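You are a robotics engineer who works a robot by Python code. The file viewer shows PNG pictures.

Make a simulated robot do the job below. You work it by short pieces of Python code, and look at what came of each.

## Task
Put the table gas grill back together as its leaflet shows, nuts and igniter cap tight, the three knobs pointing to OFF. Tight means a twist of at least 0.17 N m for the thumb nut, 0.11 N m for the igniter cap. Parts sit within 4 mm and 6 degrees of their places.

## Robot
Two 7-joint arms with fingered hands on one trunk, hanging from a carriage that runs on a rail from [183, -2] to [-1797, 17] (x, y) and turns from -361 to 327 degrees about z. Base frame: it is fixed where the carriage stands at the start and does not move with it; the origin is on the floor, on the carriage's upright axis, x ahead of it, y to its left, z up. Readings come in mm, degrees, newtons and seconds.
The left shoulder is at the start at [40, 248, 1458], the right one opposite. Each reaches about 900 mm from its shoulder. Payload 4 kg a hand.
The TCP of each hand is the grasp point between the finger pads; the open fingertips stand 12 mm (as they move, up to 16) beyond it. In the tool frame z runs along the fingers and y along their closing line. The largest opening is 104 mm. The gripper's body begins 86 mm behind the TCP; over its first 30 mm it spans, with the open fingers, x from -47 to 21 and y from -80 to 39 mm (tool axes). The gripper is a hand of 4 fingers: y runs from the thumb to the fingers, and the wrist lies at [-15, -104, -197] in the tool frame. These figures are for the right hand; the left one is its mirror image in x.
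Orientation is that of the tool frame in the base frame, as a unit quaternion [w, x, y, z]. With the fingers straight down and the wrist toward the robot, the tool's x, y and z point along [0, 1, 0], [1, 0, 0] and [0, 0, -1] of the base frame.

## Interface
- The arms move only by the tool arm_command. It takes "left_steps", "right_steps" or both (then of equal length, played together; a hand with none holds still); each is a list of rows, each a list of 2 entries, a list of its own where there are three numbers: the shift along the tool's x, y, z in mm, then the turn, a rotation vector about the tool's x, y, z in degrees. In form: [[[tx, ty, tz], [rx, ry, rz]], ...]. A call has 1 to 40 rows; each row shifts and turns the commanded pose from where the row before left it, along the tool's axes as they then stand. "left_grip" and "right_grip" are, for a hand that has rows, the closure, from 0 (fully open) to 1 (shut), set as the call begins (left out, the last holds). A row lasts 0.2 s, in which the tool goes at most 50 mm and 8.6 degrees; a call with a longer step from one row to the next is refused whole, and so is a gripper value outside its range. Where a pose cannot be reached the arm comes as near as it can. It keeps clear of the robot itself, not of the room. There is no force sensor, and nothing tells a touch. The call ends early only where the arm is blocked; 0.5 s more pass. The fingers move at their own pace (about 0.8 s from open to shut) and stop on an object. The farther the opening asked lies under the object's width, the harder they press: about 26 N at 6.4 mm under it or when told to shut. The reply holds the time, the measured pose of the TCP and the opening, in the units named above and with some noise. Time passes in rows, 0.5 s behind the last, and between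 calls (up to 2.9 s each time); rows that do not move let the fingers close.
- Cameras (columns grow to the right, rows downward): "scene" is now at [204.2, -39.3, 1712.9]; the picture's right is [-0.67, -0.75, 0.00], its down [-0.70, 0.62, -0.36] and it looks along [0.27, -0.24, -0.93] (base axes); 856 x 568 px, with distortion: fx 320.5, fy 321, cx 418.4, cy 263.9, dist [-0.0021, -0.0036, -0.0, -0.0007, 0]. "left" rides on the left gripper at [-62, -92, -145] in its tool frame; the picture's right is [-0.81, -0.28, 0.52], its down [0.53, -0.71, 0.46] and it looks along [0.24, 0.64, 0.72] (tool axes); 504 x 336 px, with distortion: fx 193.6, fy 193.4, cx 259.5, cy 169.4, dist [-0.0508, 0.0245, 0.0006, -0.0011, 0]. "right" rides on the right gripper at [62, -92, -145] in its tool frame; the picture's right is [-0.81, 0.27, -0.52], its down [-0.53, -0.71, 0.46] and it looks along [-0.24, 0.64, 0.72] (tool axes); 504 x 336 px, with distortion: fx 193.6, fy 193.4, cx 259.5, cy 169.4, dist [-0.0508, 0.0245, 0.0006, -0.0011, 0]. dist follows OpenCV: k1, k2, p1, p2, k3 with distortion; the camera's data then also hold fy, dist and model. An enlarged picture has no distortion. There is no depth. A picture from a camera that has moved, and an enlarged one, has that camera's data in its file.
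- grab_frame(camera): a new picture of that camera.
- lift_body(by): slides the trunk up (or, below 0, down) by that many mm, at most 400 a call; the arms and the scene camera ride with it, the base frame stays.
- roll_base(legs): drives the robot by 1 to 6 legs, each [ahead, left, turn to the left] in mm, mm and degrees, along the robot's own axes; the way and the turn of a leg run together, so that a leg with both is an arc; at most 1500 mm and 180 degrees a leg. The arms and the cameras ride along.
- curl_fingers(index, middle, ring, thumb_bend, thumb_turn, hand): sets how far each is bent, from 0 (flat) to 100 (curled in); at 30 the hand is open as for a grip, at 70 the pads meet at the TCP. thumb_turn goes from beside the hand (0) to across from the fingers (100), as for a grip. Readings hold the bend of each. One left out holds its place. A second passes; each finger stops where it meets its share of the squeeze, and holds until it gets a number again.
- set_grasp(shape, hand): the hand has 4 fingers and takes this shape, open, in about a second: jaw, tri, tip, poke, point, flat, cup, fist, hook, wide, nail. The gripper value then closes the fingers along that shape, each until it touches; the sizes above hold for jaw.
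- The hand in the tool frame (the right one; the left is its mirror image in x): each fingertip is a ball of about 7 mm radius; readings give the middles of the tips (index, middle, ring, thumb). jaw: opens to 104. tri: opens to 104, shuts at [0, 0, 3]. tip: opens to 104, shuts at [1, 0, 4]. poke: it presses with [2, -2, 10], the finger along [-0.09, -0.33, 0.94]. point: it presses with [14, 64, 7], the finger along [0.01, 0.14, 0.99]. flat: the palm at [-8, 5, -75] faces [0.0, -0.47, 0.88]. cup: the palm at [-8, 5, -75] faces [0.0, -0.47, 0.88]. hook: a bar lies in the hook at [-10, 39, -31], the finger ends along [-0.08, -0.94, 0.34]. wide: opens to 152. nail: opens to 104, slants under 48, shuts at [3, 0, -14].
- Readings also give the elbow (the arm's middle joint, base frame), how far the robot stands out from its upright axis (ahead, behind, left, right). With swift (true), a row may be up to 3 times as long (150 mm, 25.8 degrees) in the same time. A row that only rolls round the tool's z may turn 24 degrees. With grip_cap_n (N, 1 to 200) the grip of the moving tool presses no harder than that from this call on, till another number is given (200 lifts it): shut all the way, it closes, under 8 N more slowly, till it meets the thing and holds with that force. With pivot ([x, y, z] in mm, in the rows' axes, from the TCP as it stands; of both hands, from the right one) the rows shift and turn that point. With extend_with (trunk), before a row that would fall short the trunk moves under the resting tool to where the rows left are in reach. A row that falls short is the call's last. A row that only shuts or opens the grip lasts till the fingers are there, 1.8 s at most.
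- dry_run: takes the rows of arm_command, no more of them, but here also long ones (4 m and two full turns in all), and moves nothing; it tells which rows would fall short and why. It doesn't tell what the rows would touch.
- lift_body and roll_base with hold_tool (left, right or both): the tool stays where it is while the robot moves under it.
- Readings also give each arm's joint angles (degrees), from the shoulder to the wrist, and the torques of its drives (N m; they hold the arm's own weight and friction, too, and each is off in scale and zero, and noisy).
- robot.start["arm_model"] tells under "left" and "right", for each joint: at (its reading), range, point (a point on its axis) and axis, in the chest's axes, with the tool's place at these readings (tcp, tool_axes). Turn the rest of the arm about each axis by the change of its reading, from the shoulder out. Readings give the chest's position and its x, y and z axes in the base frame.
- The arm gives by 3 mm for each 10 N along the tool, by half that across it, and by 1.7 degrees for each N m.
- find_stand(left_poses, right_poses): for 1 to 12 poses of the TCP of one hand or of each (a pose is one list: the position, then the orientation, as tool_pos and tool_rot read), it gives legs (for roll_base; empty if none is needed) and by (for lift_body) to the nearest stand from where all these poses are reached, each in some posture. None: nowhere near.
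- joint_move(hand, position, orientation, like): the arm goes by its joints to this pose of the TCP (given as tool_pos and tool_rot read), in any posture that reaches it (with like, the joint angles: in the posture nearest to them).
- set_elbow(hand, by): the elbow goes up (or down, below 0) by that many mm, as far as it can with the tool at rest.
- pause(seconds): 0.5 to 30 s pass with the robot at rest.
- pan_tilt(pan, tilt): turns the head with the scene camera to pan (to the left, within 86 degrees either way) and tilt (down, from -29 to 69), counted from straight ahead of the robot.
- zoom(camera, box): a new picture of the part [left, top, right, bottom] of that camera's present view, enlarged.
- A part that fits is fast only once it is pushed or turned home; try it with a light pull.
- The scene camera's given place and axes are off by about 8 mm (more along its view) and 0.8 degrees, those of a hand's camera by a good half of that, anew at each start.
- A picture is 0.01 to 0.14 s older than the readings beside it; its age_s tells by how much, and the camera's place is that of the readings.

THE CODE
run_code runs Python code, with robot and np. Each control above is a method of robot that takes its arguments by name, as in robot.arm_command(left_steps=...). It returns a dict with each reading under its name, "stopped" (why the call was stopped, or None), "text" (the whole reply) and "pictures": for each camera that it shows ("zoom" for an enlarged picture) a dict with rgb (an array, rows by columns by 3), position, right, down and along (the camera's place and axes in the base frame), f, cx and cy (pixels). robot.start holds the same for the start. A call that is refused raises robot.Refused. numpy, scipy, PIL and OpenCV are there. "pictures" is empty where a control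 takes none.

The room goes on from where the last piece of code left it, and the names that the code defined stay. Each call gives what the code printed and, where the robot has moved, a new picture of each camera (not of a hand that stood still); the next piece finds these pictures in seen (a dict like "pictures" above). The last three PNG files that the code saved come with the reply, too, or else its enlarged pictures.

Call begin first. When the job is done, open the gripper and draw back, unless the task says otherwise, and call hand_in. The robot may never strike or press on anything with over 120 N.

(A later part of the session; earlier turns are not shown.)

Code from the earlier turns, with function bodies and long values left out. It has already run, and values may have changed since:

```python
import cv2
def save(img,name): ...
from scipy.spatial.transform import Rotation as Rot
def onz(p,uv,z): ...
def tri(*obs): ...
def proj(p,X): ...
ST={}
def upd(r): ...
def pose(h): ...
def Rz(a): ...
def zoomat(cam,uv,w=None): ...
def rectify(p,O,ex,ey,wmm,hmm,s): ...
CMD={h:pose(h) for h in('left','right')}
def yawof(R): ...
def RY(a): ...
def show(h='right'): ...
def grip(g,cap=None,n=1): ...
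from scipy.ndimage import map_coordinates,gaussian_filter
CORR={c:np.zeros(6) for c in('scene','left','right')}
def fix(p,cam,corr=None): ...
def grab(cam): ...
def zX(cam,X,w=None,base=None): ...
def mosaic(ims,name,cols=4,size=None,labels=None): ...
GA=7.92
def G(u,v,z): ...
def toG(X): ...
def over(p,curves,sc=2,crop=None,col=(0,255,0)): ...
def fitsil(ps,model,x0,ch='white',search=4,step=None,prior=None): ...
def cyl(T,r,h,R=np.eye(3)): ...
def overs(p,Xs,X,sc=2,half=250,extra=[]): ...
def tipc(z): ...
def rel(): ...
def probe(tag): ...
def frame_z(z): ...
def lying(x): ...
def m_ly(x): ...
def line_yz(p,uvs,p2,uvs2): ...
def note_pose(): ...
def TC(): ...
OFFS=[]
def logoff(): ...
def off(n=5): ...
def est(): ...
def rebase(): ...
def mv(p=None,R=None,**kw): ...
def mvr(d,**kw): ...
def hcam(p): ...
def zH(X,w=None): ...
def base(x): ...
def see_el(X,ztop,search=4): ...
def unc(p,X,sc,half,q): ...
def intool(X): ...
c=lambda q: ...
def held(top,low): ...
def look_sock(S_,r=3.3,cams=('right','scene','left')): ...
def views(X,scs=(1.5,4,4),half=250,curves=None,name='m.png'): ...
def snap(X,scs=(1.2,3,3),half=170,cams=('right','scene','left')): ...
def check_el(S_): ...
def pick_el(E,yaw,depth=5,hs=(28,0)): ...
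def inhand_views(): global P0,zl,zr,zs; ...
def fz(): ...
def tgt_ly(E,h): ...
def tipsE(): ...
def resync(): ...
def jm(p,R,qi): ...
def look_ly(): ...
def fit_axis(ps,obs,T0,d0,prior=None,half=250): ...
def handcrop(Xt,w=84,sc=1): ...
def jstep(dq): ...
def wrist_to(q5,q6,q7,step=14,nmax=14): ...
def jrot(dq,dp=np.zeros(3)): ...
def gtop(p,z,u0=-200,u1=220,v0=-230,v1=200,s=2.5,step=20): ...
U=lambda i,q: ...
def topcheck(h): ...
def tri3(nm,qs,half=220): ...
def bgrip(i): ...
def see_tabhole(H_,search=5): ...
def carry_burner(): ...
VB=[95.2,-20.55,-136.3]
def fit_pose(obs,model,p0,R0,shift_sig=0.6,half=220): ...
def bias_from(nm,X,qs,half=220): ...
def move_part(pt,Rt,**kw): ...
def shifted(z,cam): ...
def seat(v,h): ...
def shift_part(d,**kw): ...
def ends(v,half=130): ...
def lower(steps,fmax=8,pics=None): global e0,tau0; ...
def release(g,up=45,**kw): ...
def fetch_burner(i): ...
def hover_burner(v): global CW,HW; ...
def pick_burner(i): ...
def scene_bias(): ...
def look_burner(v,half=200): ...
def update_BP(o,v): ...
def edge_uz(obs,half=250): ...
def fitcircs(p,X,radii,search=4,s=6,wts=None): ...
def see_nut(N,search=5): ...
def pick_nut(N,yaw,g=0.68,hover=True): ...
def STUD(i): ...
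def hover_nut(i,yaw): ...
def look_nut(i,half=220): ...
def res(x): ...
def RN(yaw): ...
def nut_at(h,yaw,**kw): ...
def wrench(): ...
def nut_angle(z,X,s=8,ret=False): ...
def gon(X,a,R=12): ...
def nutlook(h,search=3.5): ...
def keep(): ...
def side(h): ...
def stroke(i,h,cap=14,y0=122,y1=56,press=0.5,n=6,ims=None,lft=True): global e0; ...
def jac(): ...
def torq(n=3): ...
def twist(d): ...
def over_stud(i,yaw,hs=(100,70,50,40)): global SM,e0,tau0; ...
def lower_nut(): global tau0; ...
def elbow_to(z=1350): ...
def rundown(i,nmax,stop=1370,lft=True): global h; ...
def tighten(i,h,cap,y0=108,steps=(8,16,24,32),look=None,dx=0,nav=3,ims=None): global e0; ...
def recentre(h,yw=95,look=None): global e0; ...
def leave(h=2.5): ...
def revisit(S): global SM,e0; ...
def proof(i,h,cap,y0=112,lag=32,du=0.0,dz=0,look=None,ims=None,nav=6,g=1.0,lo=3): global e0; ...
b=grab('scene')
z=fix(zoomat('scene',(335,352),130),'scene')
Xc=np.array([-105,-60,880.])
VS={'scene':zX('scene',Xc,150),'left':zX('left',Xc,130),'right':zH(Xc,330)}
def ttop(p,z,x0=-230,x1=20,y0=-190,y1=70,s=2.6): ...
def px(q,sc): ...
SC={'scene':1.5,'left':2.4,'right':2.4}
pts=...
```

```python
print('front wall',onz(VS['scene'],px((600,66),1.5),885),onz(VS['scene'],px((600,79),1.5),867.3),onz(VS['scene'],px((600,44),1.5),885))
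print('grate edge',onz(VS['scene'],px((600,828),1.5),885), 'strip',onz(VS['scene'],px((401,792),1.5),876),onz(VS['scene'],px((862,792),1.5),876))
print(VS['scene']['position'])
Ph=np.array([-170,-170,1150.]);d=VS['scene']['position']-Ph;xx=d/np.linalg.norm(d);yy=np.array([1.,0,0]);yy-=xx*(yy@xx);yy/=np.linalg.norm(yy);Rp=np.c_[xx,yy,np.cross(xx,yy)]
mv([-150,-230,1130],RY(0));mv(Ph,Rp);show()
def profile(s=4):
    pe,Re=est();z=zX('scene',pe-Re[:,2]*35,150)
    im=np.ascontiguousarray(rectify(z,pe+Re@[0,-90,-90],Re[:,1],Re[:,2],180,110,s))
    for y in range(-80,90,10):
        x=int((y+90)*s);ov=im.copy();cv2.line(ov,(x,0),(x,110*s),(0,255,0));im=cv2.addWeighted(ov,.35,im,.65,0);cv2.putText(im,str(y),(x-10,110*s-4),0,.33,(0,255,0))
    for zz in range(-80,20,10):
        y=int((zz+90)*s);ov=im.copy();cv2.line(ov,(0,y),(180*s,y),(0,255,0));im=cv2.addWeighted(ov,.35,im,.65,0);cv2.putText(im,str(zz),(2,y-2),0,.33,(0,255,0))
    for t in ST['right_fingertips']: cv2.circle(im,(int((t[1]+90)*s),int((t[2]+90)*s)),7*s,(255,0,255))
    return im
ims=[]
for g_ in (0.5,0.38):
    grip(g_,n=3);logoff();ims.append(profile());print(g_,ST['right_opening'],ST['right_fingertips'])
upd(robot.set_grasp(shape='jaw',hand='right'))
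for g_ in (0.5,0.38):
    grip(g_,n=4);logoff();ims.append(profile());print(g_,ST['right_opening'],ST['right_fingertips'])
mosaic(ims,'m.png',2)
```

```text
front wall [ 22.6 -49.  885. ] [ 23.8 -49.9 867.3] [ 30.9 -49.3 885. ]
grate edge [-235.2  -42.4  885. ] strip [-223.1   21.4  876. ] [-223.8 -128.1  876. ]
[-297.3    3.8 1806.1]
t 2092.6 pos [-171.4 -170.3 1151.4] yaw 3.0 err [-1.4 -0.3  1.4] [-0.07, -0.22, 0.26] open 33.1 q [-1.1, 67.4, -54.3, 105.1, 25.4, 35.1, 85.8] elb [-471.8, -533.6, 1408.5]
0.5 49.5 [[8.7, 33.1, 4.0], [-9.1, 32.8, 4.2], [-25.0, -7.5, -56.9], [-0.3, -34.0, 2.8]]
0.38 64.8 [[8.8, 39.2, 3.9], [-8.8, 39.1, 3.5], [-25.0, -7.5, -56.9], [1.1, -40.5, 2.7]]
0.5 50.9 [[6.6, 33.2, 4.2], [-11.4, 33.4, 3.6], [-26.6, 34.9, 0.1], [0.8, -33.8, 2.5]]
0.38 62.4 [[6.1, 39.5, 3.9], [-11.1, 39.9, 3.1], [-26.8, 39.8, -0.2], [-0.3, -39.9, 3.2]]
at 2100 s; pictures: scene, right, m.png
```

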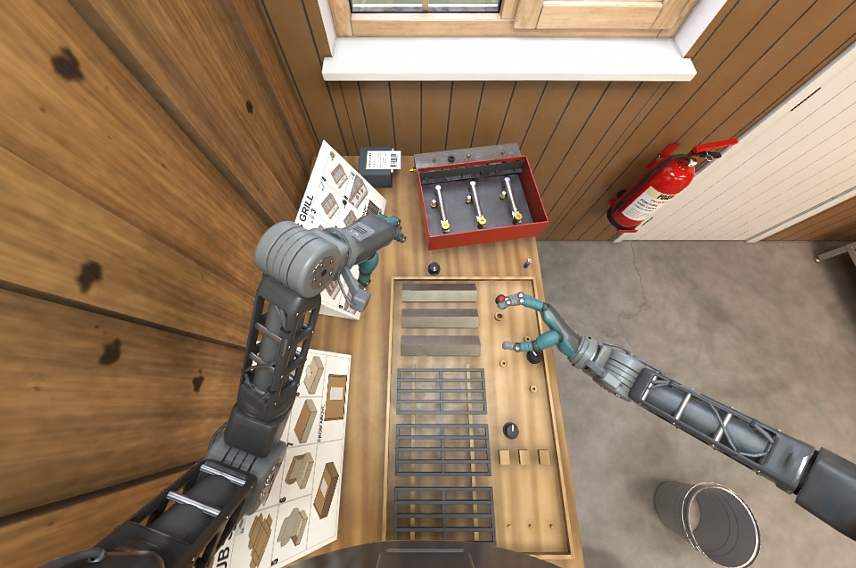

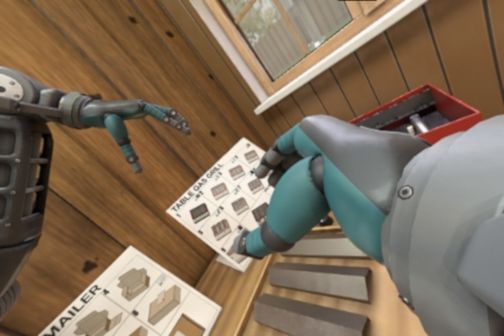

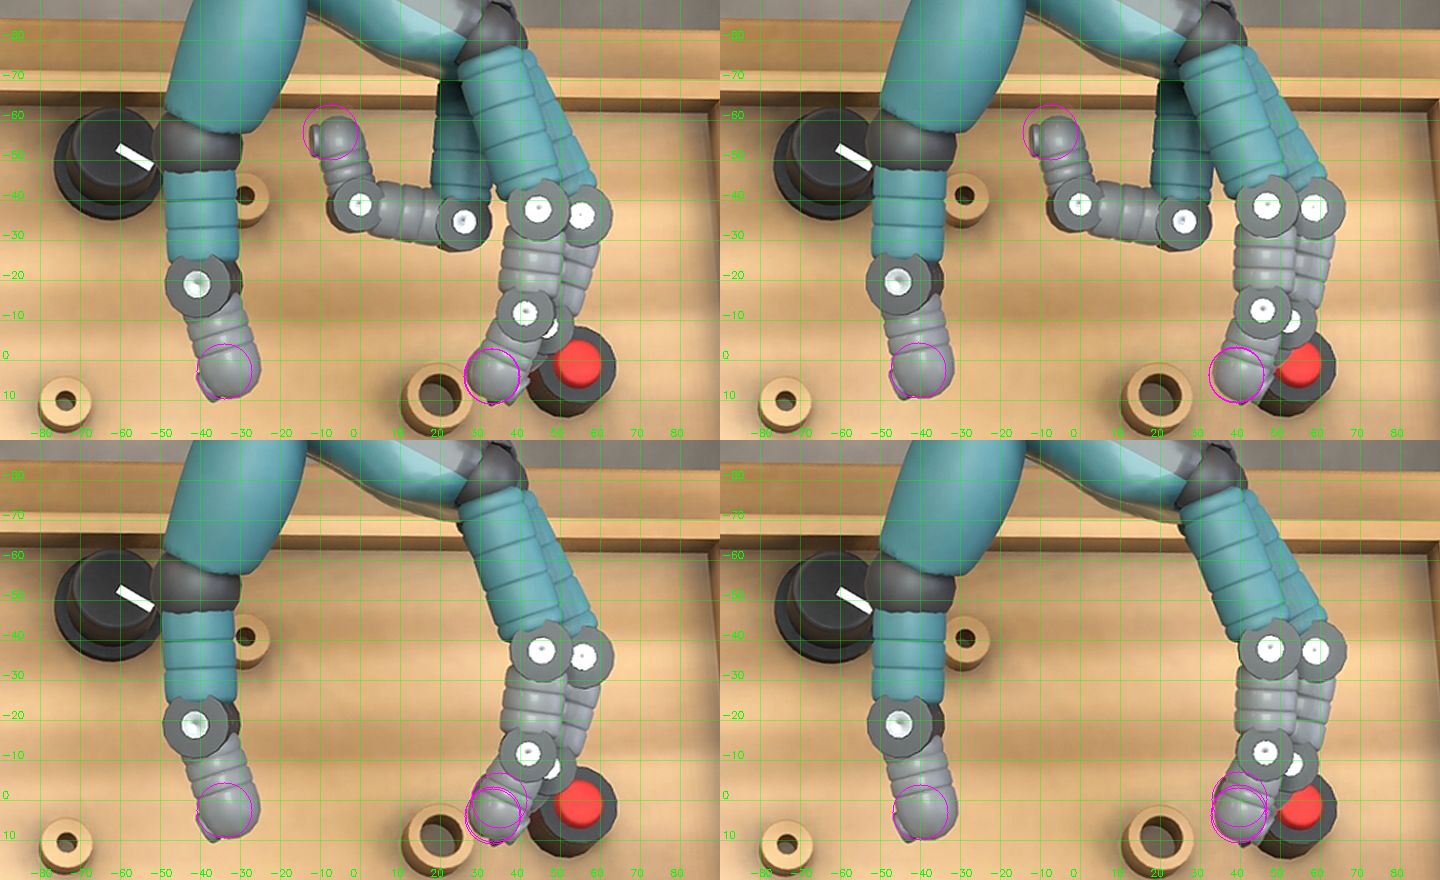

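```python
upd(robot.set_grasp(shape='tri',hand='right'));grip(0.42,cap=10,n=3)
TL,TW,TE,TR=110.75,27.75,10.7,29.3
def tent_edges():
    E=[]
    for sx in(-1,1):
        for sy in(-1,1): E.append(([sx*TL,0,TR],[sx*TL,sy*TW,TE]))
    for y,z_ in((0,TR),(TW,TE),(-TW,TE)): E.append(([-TL,y,z_],[TL,y,z_]))
    return [(np.array(a,float),np.array(b,float)) for a,b in E]
TENT=tent_edges()
def place(E,p,R): return [np.array([p+R@a,p+R@b]) for a,b in E]
def dense(cs,n=12): return [np.linspace(c[0],c[1],n) for c in cs]
def fit_edges(views_,E,p,R,free=(0,1,2,3,4,5),rng=(3,1.5,1),prior=(3,3,3,2,2,2),step=4.,minc=2.5,mask=None,verbose=True):
    """edge fit of a wire model; rng in mm; free: x,y,z (base), rx,ry,rz (base, deg)"""
    from scipy.optimize import least_squares
    p=np.array(p,float);p00,R00=p.copy(),R.copy();xv=np.zeros(6)
    S=[];D=[]
    for a,b in E:
        n=max(3,int(np.linalg.norm(b-a)/step))
        for t in (np.arange(n)+.5)/n: S.append(a+(b-a)*t);D.append((b-a)/np.linalg.norm(b-a))
    S=np.array(S);D=np.array(D);gs=[np.stack([gaussian_filter(v['rgb'][...,k].astype(float),1.0) for k in range(3)],-1) for v in views_]
    def PR(x): return p00+x[:3],Rot.from_rotvec(np.radians(x[3:])).as_matrix()@R00
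    for rg in rng:
        p,R=PR(xv);obs=[]
        for v,g in zip(views_,gs):
            X=p+S@R.T;uv=proj(v,X);t=proj(v,X+D@R.T)-uv;t/=np.linalg.norm(t,axis=1)[:,None];nr=np.c_[-t[:,1],t[:,0]]
            ppm=v['f']/np.linalg.norm(X-v['position'],axis=1)
            H,W=g.shape[:2];ok=(uv[:,0]>5)&(uv[:,0]<W-5)&(uv[:,1]>5)&(uv[:,1]<H-5)
            if mask: ok&=mask(v,X,S)
            o=np.linspace(-1,1,41);prof=0
            for al in(-1,0,1):
                Q=uv[:,None]+nr[:,None]*(o[None]*(rg*ppm)[:,None])[...,None]+t[:,None]*al*ppm[:,None,None]
                f=lambda d_:np.stack([map_coordinates(g[...,k],[Q[...,1]+d_*nr[:,None,1],Q[...,0]+d_*nr[:,None,0]],order=1,mode='nearest') for k in range(3)],-1)
                prof=prof+(f(.7)-f(-.7))/3
            m=np.linalg.norm(prof,axis=-1);j=(m*(1-.25*o**2)).argmax(1);mm=m[np.arange(len(j)),j];ok&=(mm>minc)&(j>0)&(j<40)
            obs.append((v,ok,uv+nr*(o[j]*rg*ppm)[:,None],nr,ppm))
        def res(y):
            x=np.zeros(6);x[list(free)]=y;p,R=PR(x)
            return np.concatenate([(((proj(v,p+S@R.T)-q)*nr).sum(1)/ppm)[ok] for v,ok,q,nr,ppm in obs]+[x/np.array(prior)*0.6])
        r=least_squares(res,xv[list(free)],loss='cauchy',f_scale=0.35);xv[list(free)]=r.x
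    rr=res(r.x)[:-6]
    if verbose: print('  fit',np.round(xv,2).tolist(),'n',len(rr),'inl %.2f'%np.mean(np.abs(rr)<.4))
    return PR(xv)
TP={'A':np.array([-16.9,-55,867.3]),'B':np.array([-94.8,-55,867.3]),'C':np.array([-172.9,-55,867.3])};RT0=Rz(89.7)
print(RT0)
mv([-172.9,-55,1100],RY(0));base(-600)
for zz in(1000,960,935,920): mv([-172.9,-55,zz],RY(-0.3),v=25)
v1=zH(TP['C']+[0,50,15],300);v2=zX('scene',TP['C'],150)
pT,RT=fit_edges([v1],TENT,TP['C'],RT0,free=(0,1,5));pT2,_=fit_edges([v2],TENT,TP['C'],RT0,free=(0,1,5))
save(over(v1,dense(place(TENT,pT,RT)),2),'a.png');show();print(ST['right_opening'],ST['right_fingertips'])
```

```text
[[ 0. -1.  0.]
 [ 1.  0.  0.]
 [ 0.  0.  1.]]
base [-600.1    4.4 1558.5] hd -0.44 [526.0, 94.0, 337.0, 422.0]
  fit [-0.44, 1.5, 0.0, 0.0, 0.0, 0.05] n 98 inl 0.82
  fit [0.51, 1.3, 0.0, 0.0, 0.0, -0.12] n 177 inl 0.69
t 2111.3 pos [-172.4  -53.9  918.6] yaw 0.0 err [ 0.5  1.1 -1.4] [0.16, 0.16, 0.3] open 60.5 q [3.3, 12.9, -46.6, 81.4, -20.5, -50.6, 58.9] elb [-521.0, -291.5, 1238.1]
60.5 [[9.5, 36.8, 3.5], [-8.6, 37.3, 4.3], [-24.8, -7.1, -56.3], [-0.5, -37.4, 2.9]]
at 2111 s; pictures: scene, right, left, a.png
```

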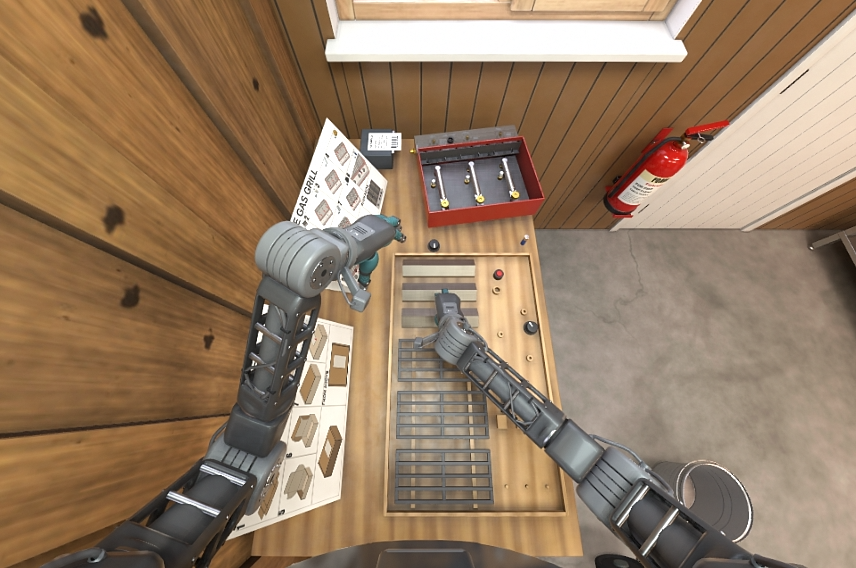

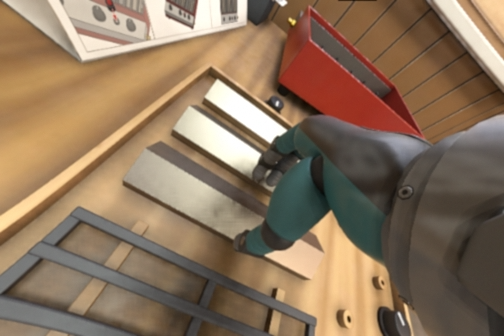

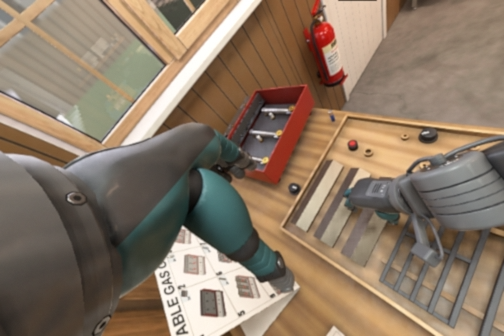

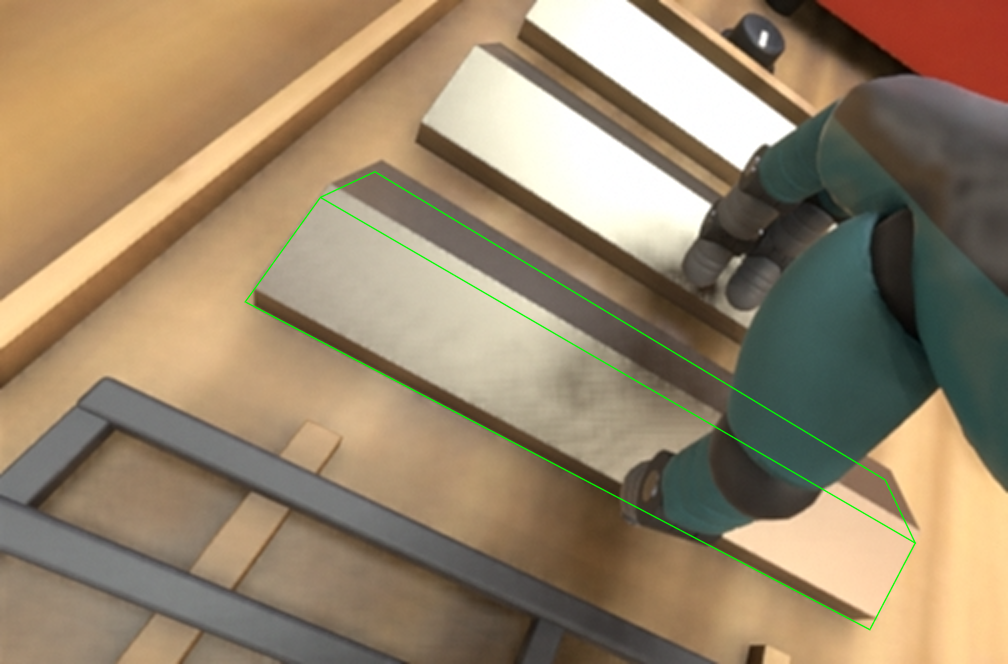

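```python
print([np.round(o[0],1) for o in OFFS],est()[0],pose('right')[0])
TENTb=TENT+[(np.array([-TL,TW,0.]),np.array([TL,TW,0.]))]
pT,RT=fit_edges([v1],TENTb,TP['C']+[4,0,0],RT0,free=(0,1,5),prior=(9,9,9,2,2,2))
v3=zX('left',TP['C'],150);pT3,RT3=fit_edges([v3],TENT,TP['C'],RT0,free=(0,1,5))
print(pT,pT2,pT3)
mosaic([over(v1,dense(place(TENTb,pT,RT)),1.5),over(v2,dense(place(TENT,pT2,RT0)),0.9),over(v3,dense(place(TENT,pT3,RT3)),1.5)],'m.png',2)
```

```text
[array([0.4, 1. , 0.2]), array([ 0.1, -0.4,  0.7]), array([0.4, 0.6, 1.2]), array([ 0.1, -0.6, -0.7]), array([ 0.4,  0.9, -1.7])] [-172.6  -54.7  919.9] [-172.4  -53.9  918.6]
  fit [-0.04, -0.76, 0.0, 0.0, 0.0, 0.15] n 207 inl 0.35
  fit [-0.43, 1.84, 0.0, 0.0, 0.0, 0.23] n 167 inl 0.80
[-168.9  -55.8  867.3] [-172.4  -53.7  867.3] [-173.3  -53.2  867.3]
at 2111 s; pictures: m.png
```

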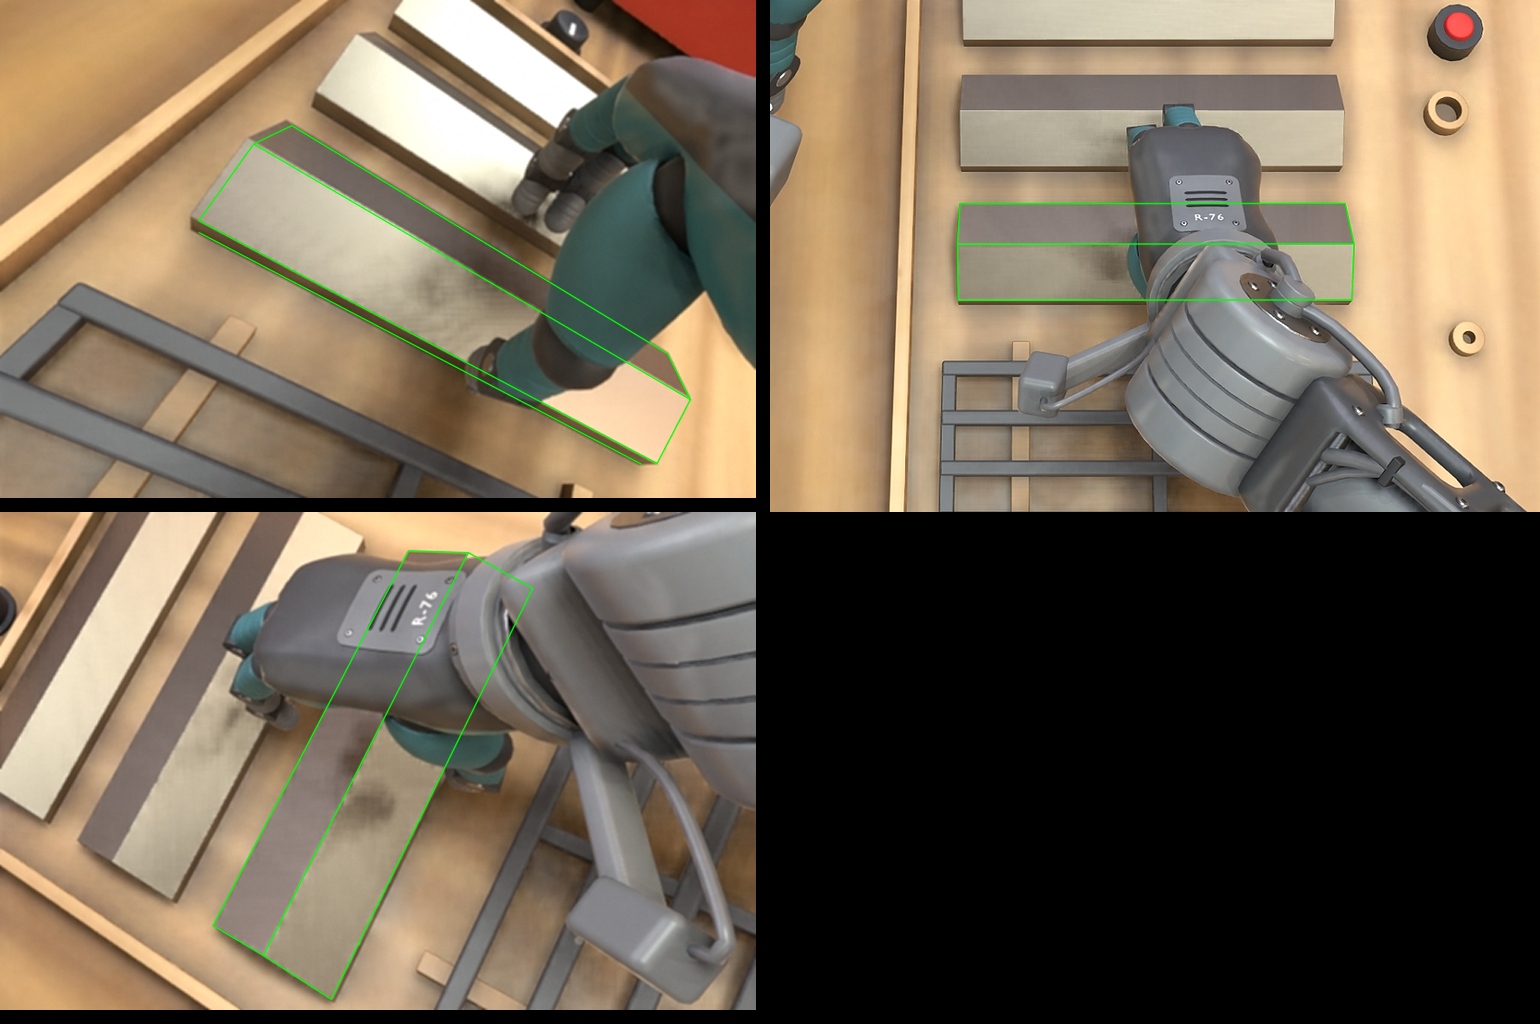

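```python
for ini in ([2,1,3],[3,1,4],[1,1,5]):
    pT,RT=fit_edges([v1],TENTb,TP['C']+ini,RT0,prior=(9,9,9,3,3,3),rng=(3,2,1.5,1));print(pT,intool(pT),Rot.from_matrix(RT@RT0.T).as_rotvec()*57.3)
print(TC()[0],CORR['right'],v1['position'],v1['raw']['position'] if 'raw' in v1 else None)
b=grab('right');print(b['position'],hcam(robot.grab_frame(camera='right')['pictures']['right'])['position'])
save(over(v1,dense(place(TENTb,pT,RT)),2),'m.png')
```

```text
fit [0.07, -0.13, 1.04, 1.18, 0.69, 0.62] n 220 inl 0.86
[-170.8  -54.1  871.3] [ 0.5  1.9 48.6] [1.2 0.7 0.6]
  fit [-0.93, -0.13, 0.03, 1.19, 0.7, 0.63] n 219 inl 0.85
[-170.8  -54.1  871.3] [ 0.5  1.9 48.6] [1.2 0.7 0.6]
  fit [1.07, -0.14, -0.95, 1.17, 0.68, 0.62] n 220 inl 0.85
[-170.8  -54.1  871.3] [ 0.5  1.9 48.6] [1.2 0.7 0.6]
[  61.8  -91.6 -145. ] [ 3.6  1.4 -2.1  0.2 -0.2  0.1] [-265.3    3.7 1068. ] [-263.9    6.8 1065.3]
[-265.1    4.  1066. ] [-265.3    3.7 1068. ]
at 2111 s; pictures: m.png
```

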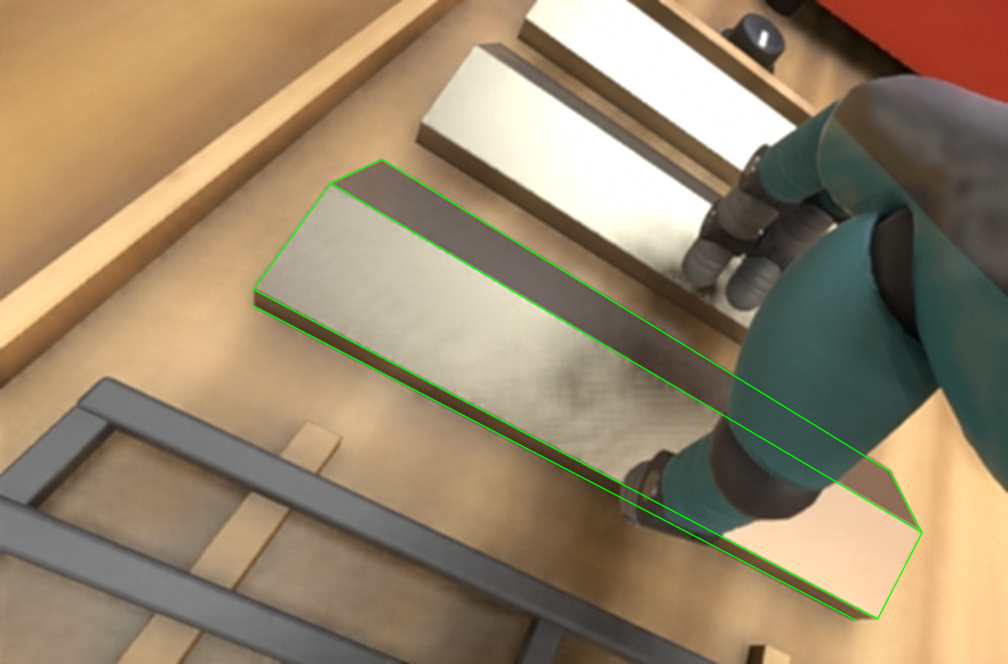

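```python
def tent_in_tool(p,R,show_=None,free=(0,1,2,3,4,5),rng=(3,2,1.5,1)):
    pe,Re=est();v=zH(p+Re[:,0]*35+[0,0,15],330)
    sy=1 if (R[:,1]@Re[:,1])<0 else -1
    E=TENT+[(np.array([-TL,sy*TW,0.]),np.array([TL,sy*TW,0.]))]
    p,R=fit_edges([v],E,p,R,prior=(9,9,9,3,3,3),rng=rng,free=free)
    if show_ is not None: show_.append(over(v,dense(place(E,p,R)),1.4))
    Rt=Re.T@R;print('  in tool',intool(p),'long axis',np.round(np.degrees(Rt[:,0]),1).tolist()[1:],'up',np.round(np.degrees(Rt[:,2]),1).tolist()[:2])
    return p,R
ims=[]
mvr([1.9,0.5,-10],v=10);mvr([0,0,-10],v=10);pT,RT=tent_in_tool(pT,RT,ims)
t=intool(pT);mvr(CMD['right'][1]@[t[0],t[1],0]+[0,0,-3],v=5);tau0=torq(2)
left=t[2]-3-11.5
for k in range(4):
    mvr([0,0,-left/4],v=3);print(OFFS[-1][0],fz())
    if fz()[2]>4: break
pT,RT=tent_in_tool(pT,RT,ims);mosaic(ims,'m.png',2)
```

```text
fit [0.38, -1.24, -2.16, -0.12, -0.05, 0.06] n 220 inl 0.86
  in tool [-1.6  0.4 30.5] long axis [-0.4, -0.9] up [-0.9, 0.5]
[-0.7  0.3  0.9] [-1.  -0.3  1.1]
[-1.  -0.3  0.4] [-1.5 -0.4  1.5]
[ 0.4  0.7 -0.1] [ 1.   0.3 -1.4]
[0.1 0.7 1.8] [-1.7 -1.1  4.3]
  fit [-1.66, 0.55, -0.97, -0.11, 0.06, -0.03] n 210 inl 0.84
  in tool [ 0.7 -1.2 13.3] long axis [-0.4, -0.8] up [-0.8, 0.6]
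at 2117 s; pictures: scene, right, m.png
```

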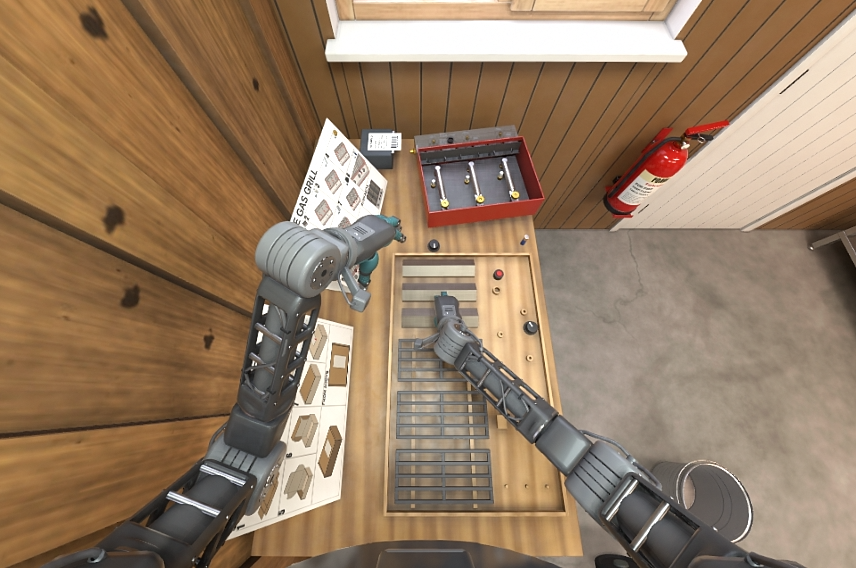

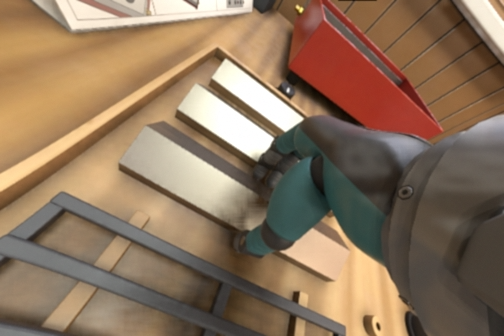

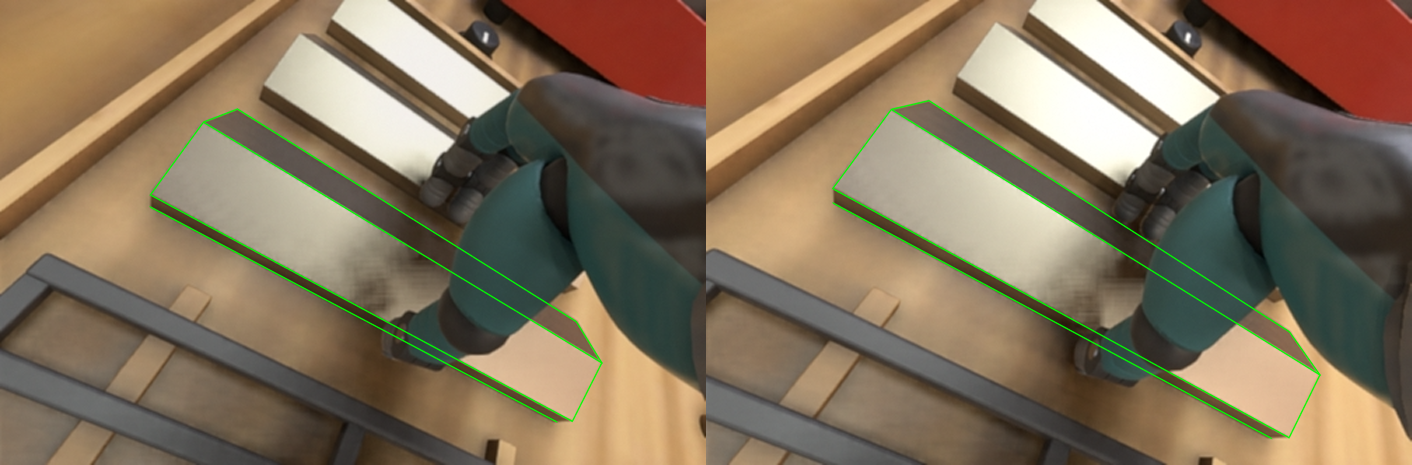

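```python
ims=[]
mvr([-0.7,0,0]);grip(1.0,cap=11,n=4);print(ST['right_opening'],ST['right_fingertips'],fz())
pT,RT=tent_in_tool(pT,RT,ims)
mvr([0,0,8],v=3);print(ST['right_opening'],fz());pT,RT=tent_in_tool(pT+[0,0,6.5],RT,ims)
zl_=zX('left',CMD['right'][0]+[30,0,0]);ims.append(over(zl_,[],1.4))
mosaic(ims,'m.png',2)
```

```text
50.1 [[7.8, 31.6, 3.5], [-8.5, 31.4, 3.3], [-25.0, -7.8, -62.5], [-0.2, -35.4, 3.3]] [ 0.6  0.1 -1.6]
  fit [0.27, -0.03, 1.85, -0.08, -0.32, -0.11] n 215 inl 0.83
  in tool [ 0.6 -0.3 12. ] long axis [-0.3, -0.7] up [-0.7, 0.3]
50.2 [ 2.5  0.6 -5.2]
  fit [0.57, 0.33, 0.78, -1.39, -0.54, -0.28] n 197 inl 0.88
  in tool [ 0.9  0.2 12.6] long axis [-0.0, 0.7] up [0.7, -0.2]
at 2120 s; pictures: scene, right, m.png
```

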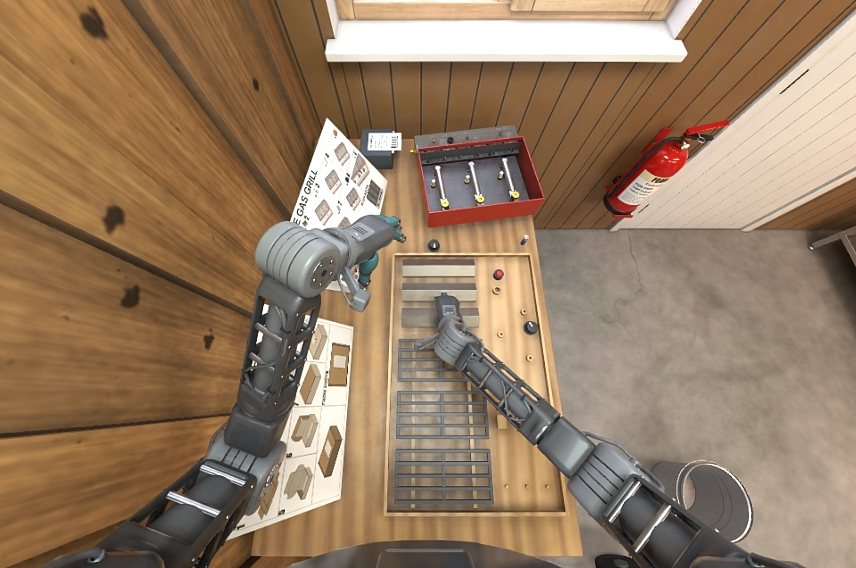

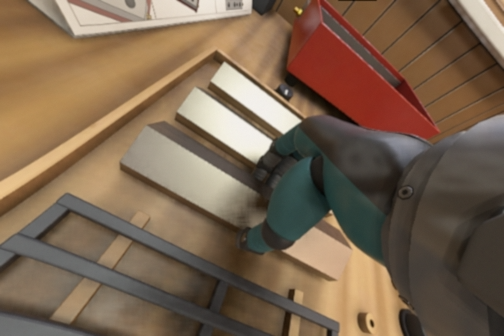

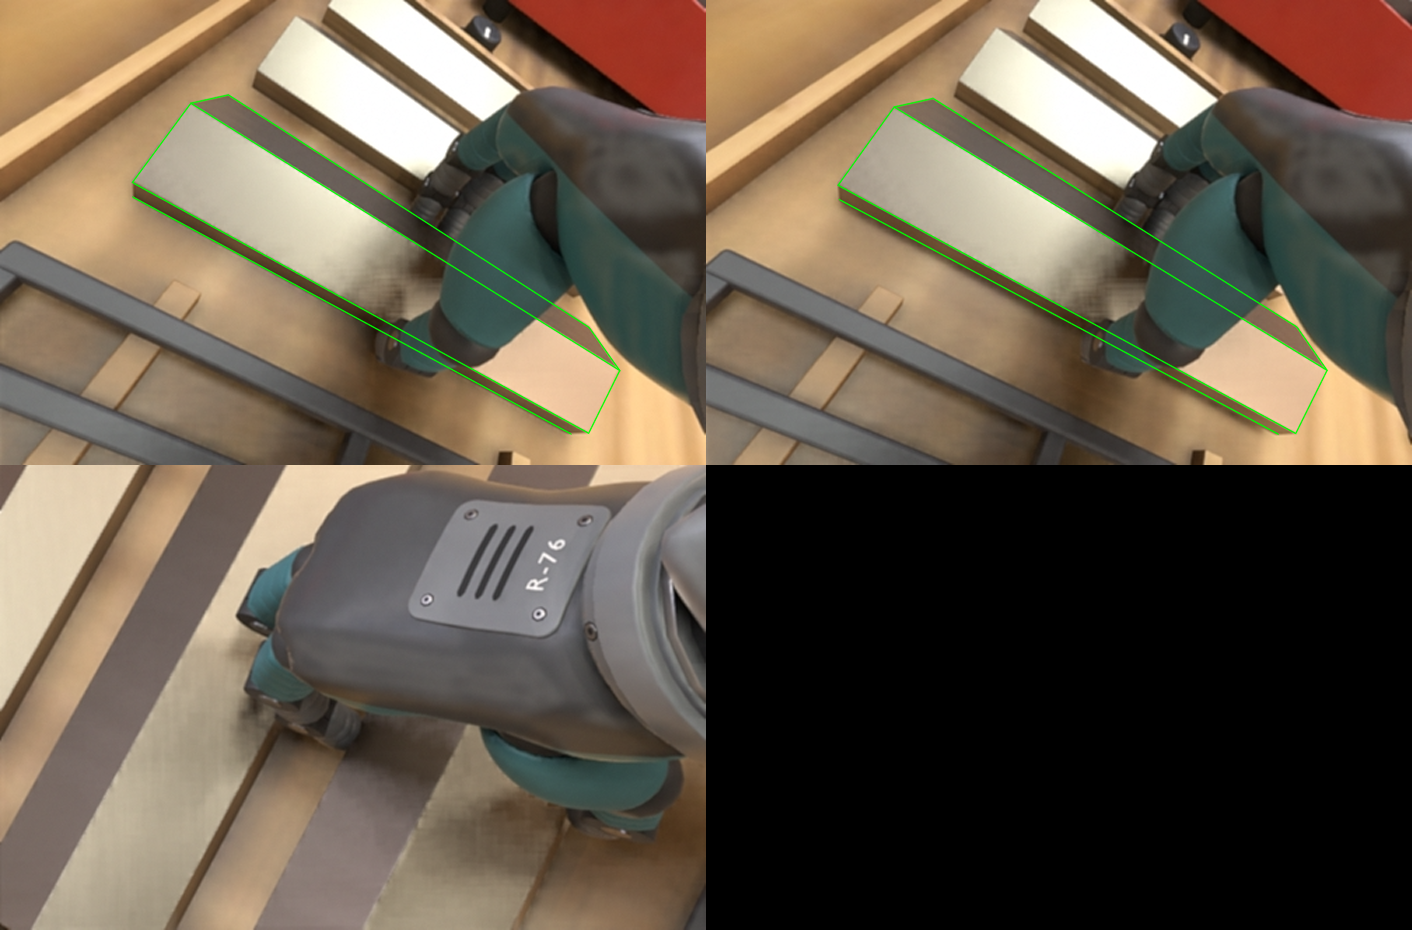

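```python
for k in range(3):
    upd(robot.pause(seconds=2.5));logoff();pT,RT=tent_in_tool(pT,RT)
print(ST['right_opening'],ST['right_fingertips'])
```

```text
fit [0.15, 0.08, -0.03, 0.08, 0.0, 0.03] n 189 inl 0.92
  in tool [ 0.8  0.2 12.6] long axis [-0.1, 0.6] up [0.6, -0.2]
  fit [-0.14, -0.1, -0.01, -0.07, 0.05, 0.31] n 193 inl 0.90
  in tool [ 0.7  0.2 12.7] long axis [-0.4, 0.7] up [0.7, -0.1]
  fit [-0.13, 0.12, -0.25, -0.01, -0.09, -0.28] n 194 inl 0.91
  in tool [ 0.8  0.1 12.6] long axis [-0.1, 0.7] up [0.7, -0.3]
49.8 [[7.8, 31.6, 3.5], [-8.5, 31.4, 3.3], [-25.4, -4.9, -66.7], [-0.7, -34.8, 3.0]]
at 2127 s; pictures: scene, 6554_zoom.png, 6558_zoom.png, 6562_zoom.png
```

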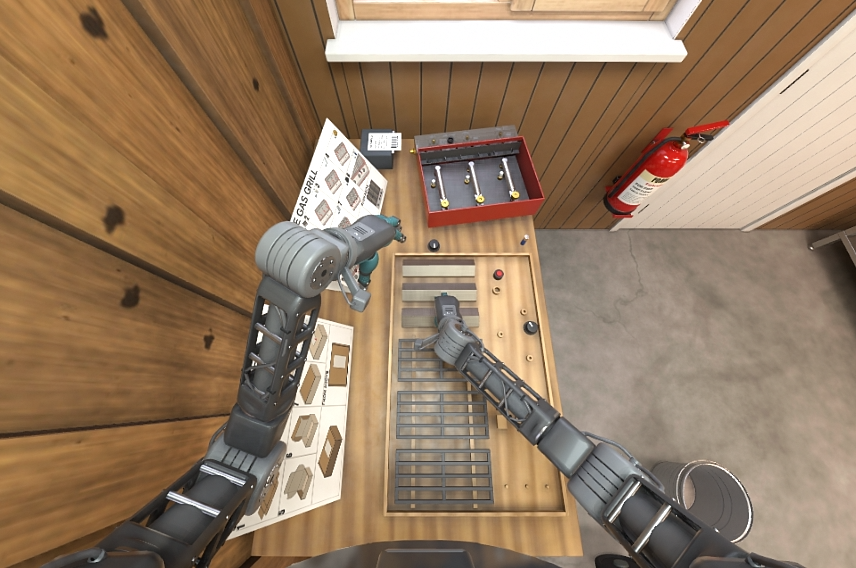

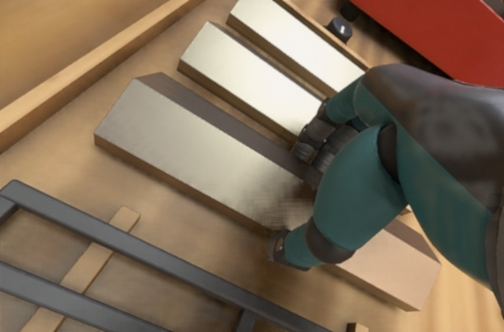

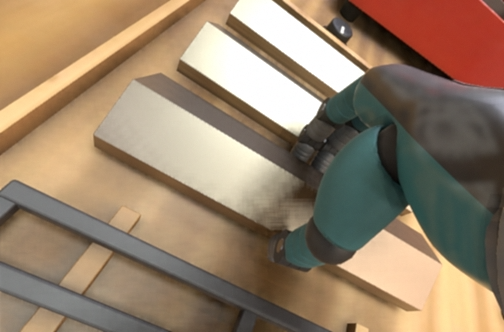

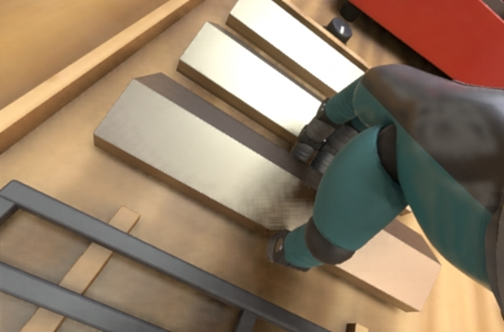

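```python
def hold_pose(p,R):
    pe,Re=est();return intool(p),Re.T@R
HP_=hold_pose(pT,RT)
RB=Rot.from_rotvec(np.radians([0.5,0.75,0])*[1,1,1]).as_matrix()
# camera tilt bias: the tent lying level showed up=(-0.8,0.5) in the tool
def part_now(): pe,Re=est();return pe+Re@HP_[0],Re@HP_[1]
def tool_for(pp,Rp,level=True):
    Rh=HP_[1]
    if level:
        u=np.array([np.radians(-0.8),np.radians(0.5),-1.]);u/=np.linalg.norm(u);ax=np.cross(u,[0,0,-1.]);Rh=Rot.from_rotvec(ax).as_matrix()@Rh
    R=Rp@Rh.T;return pp-R@HP_[0],R
mvr([0,0,40],v=12);mv([-172,-60,1060],v=25);mv([-172,-190,1060],v=25);mv(None,RY(GA+90),w=5)
elbow_to(1380);resync()
base(-230)
RTt=Rz(GA+180)
p_,R_=tool_for(G(-30,VB[1],1020),RTt);print(yawof(R_));mv(p_,R_,v=20);mv(*tool_for(G(-30,VB[1],1000),RTt),v=10);mv(*tool_for(G(-30,VB[1],988),RTt),v=10)
ims=[];pT,RT=tent_in_tool(*part_now(),ims);HP_=hold_pose(pT,RT);print(toG(pT))
def box_curves(i):
    c=[np.array([G(u,-195,z_),G(u,155,z_)]) for u,z_ in((-130.3,930),(70,930),(-142.5,969),(82.5,969),(-152.4,979),(94.3,979))]
    c+=[np.array([G(u0,VB[i]+s*31,940.5),G(u1,VB[i]+s*31,940.5)]) for s in(-1,1) for u0,u1 in((-142.5,-131),(71,82.5))]
    return dense(c)
def ends(i,w=(110,60,70),E=None,cv=None):
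    out=[]
    cv=cv if cv is not None else box_curves(i)+dense(place(E or TENT,*part_now()))
    for cam,u,w_ in(('right',-138,w[0]),('scene',78,w[1]),('scene',-138,w[1]),('left',78,w[2]),('left',-138,w[2])):
        X=G(u,VB[i],min(part_now()[0][2],960));z=zH(X,w_) if cam=='right' else zX(cam,X,w_);out.append(cv2.resize(over(z,cv,1.2 if cam!='scene' else 0.706),(604,400)))
    return out
mosaic(ends(1,(200,90,100))+[cv2.resize(ims[0],(604,400))],'m.png',3)
```

```text
base [-238.8    2.3 1557. ] hd -0.81 [526.0, 94.0, 337.0, 554.0]
97.8749939630531
  fit [0.04, -0.59, 0.56, -0.54, 0.38, -0.07] n 218 inl 0.82
  in tool [ 0.8 -0.4 12.1] long axis [0.0, 0.2] up [0.2, 0.2]
[-30.6 -20.9 987.8]
at 2142 s; pictures: scene, right, left, m.png
```

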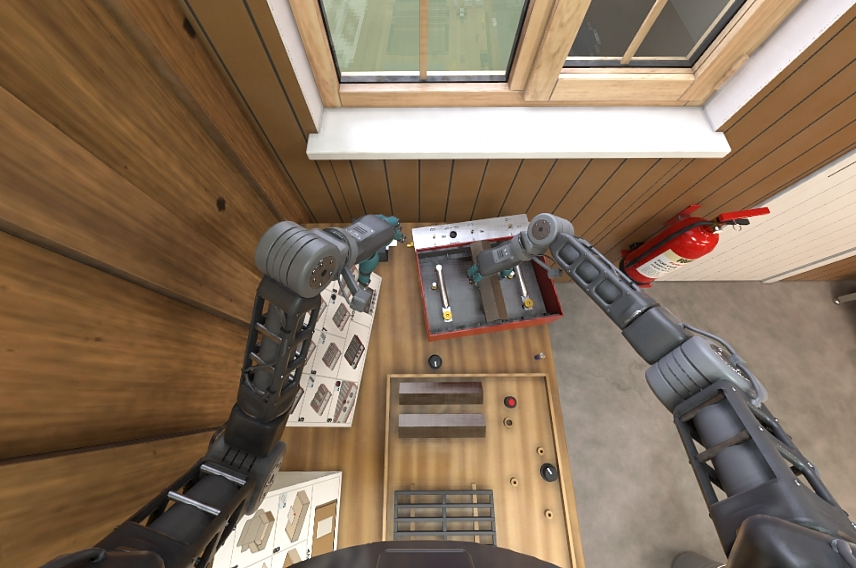

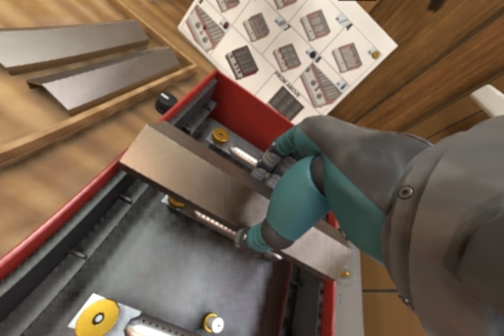

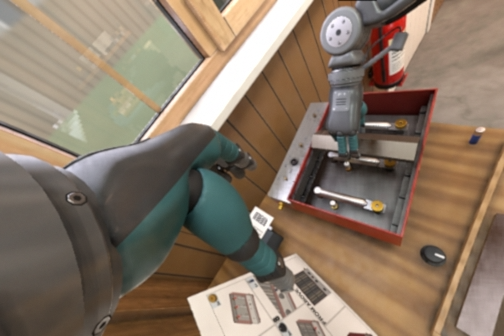

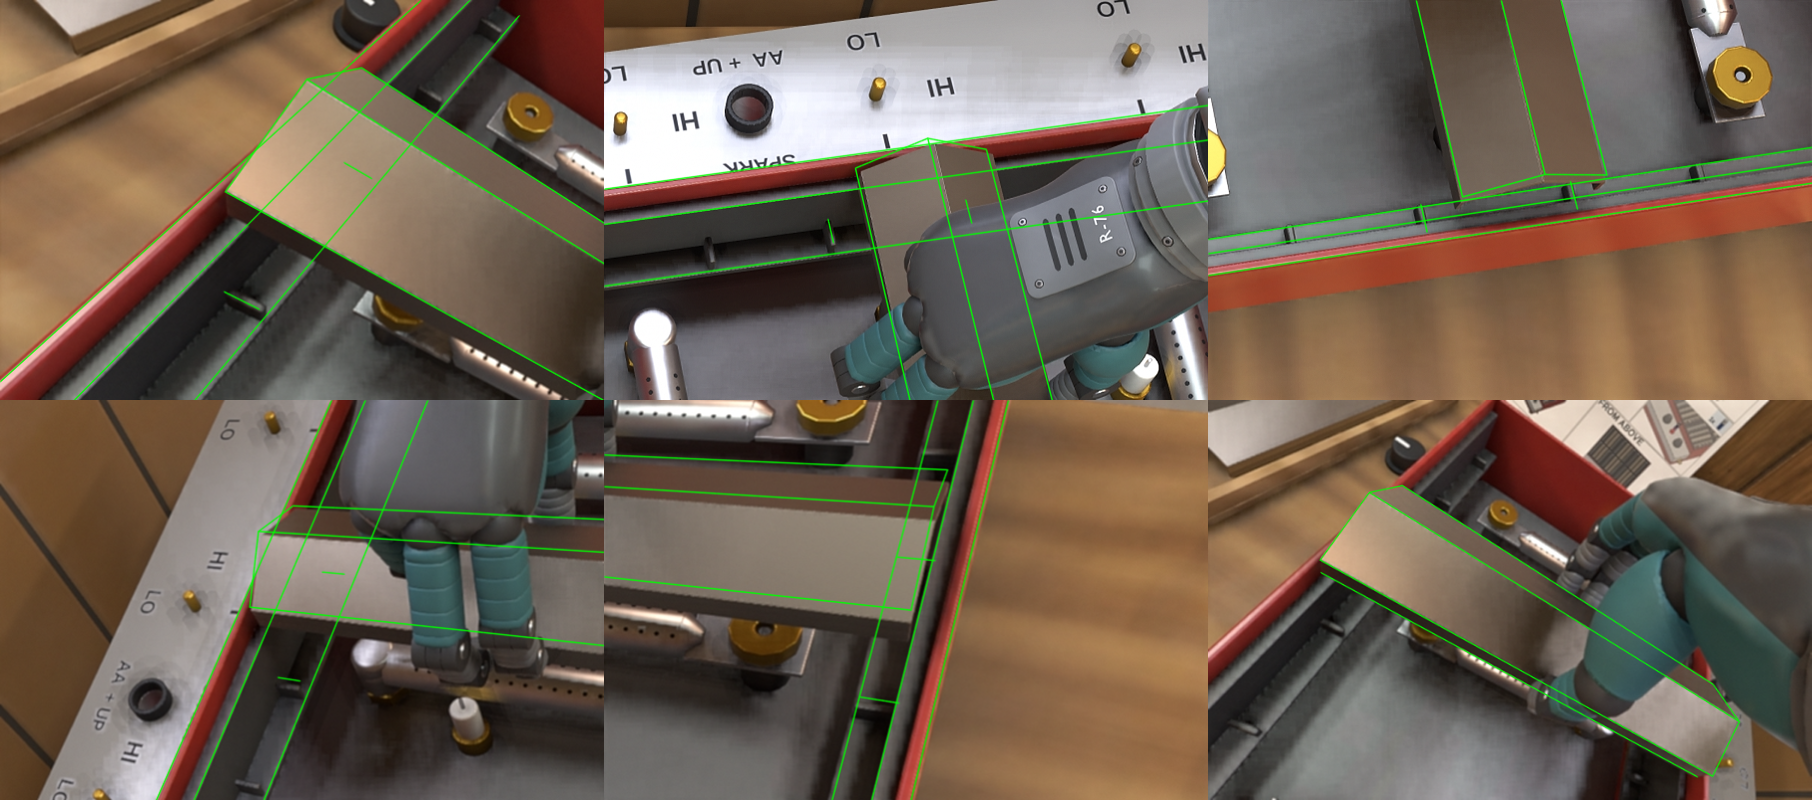

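```python
RGm=Rz(GA)
def seg(a,b): return (np.array(a,float),np.array(b,float))
BO=np.array([-30,-20,950.])
def box_edges(i):
    E={}
    def vs(n,u,z_,lo=-190,hi=150):
        for k,(a,b) in enumerate(((lo,VB[i]-40),(VB[i]+75,hi))):
            if b-a>10: E[n+str(k)]=seg([u,a,z_],[u,b,z_])
    vs('bl',-130.3,930);vs('bj',-142.5,930);vs('bu',-142.5,969);vs('bo',-152.4,979);vs('fl',70,930);vs('fj',82.5,930);vs('fu',82.5,969);vs('fo',94.3,979)
    E['lo']=seg([-150,157,979],[0,157,979]);E['ro']=seg([-150,-197.3,979],[90,-197.3,979]);E['lf']=seg([-125,154.5,895],[0,154.5,895])
    for j in range(3):
        if j!=i:
            t=np.radians(np.arange(0,361,30))
            for k in range(12): E['n%d_%d'%(j,k)]=seg([-95.8+11.7*np.cos(t[k]),VB[j]+11.7*np.sin(t[k]),932.7],[-95.8+11.7*np.cos(t[k+1]),VB[j]+11.7*np.sin(t[k+1]),932.7])
    return {k:(a-BO,b-BO) for k,(a,b) in E.items()}
def hand_mask(v,X,S):
    # leave out what the hand hides in the hand camera (thumb and palm)
    pe,Re=est();t,Rc=TC();c=((X-(pe+Re@t))@(Re@Rc));uu=259.5+193.6*c[:,0]/c[:,2];vv=169.4+193.6*c[:,1]/c[:,2]
    poly=np.array([[235,235],[250,160],[300,105],[520,105],[520,340],[400,340],[335,225],[285,260],[240,260]],np.float32)
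    return np.array([cv2.pointPolygonTest(poly,(float(a),float(b)),False)<0 for a,b in zip(uu,vv)])&(c[:,2]>0)
vw=hcam(robot.zoom(camera='right',box=[0,56,420,336])['pictures']['zoom'])
BE=box_edges(1)
pB,RBx=fit_edges([vw],list(BE.values()),G(*BO),RGm,prior=(5,5,5,1.5,1.5,1.5),rng=(3,2,1.5,1),mask=hand_mask,minc=1.5)
pT2,RT2=fit_edges([vw],TENT+[seg([-TL,TW,0],[TL,TW,0])],pT,RT,prior=(9,9,9,3,3,3),mask=hand_mask)
print(RBx.T@(pT2-pB)+BO,np.degrees(Rot.from_matrix(RBx.T@RT2@Rz(180)).as_rotvec()))
save(over(vw,dense(place(list(BE.values()),pB,RBx))+dense(place(TENT,pT2,RT2)),3),'m.png')
```

```text
fit [0.9, 1.7, -1.01, -1.13, 1.22, 0.04] n 310 inl 0.67
  fit [0.39, -0.65, 1.17, -0.18, -0.64, -0.33] n 153 inl 0.94
[-32.4 -23.8 989.9] [-0.3 -0.8 -0.6]
at 2142 s; pictures: m.png
```

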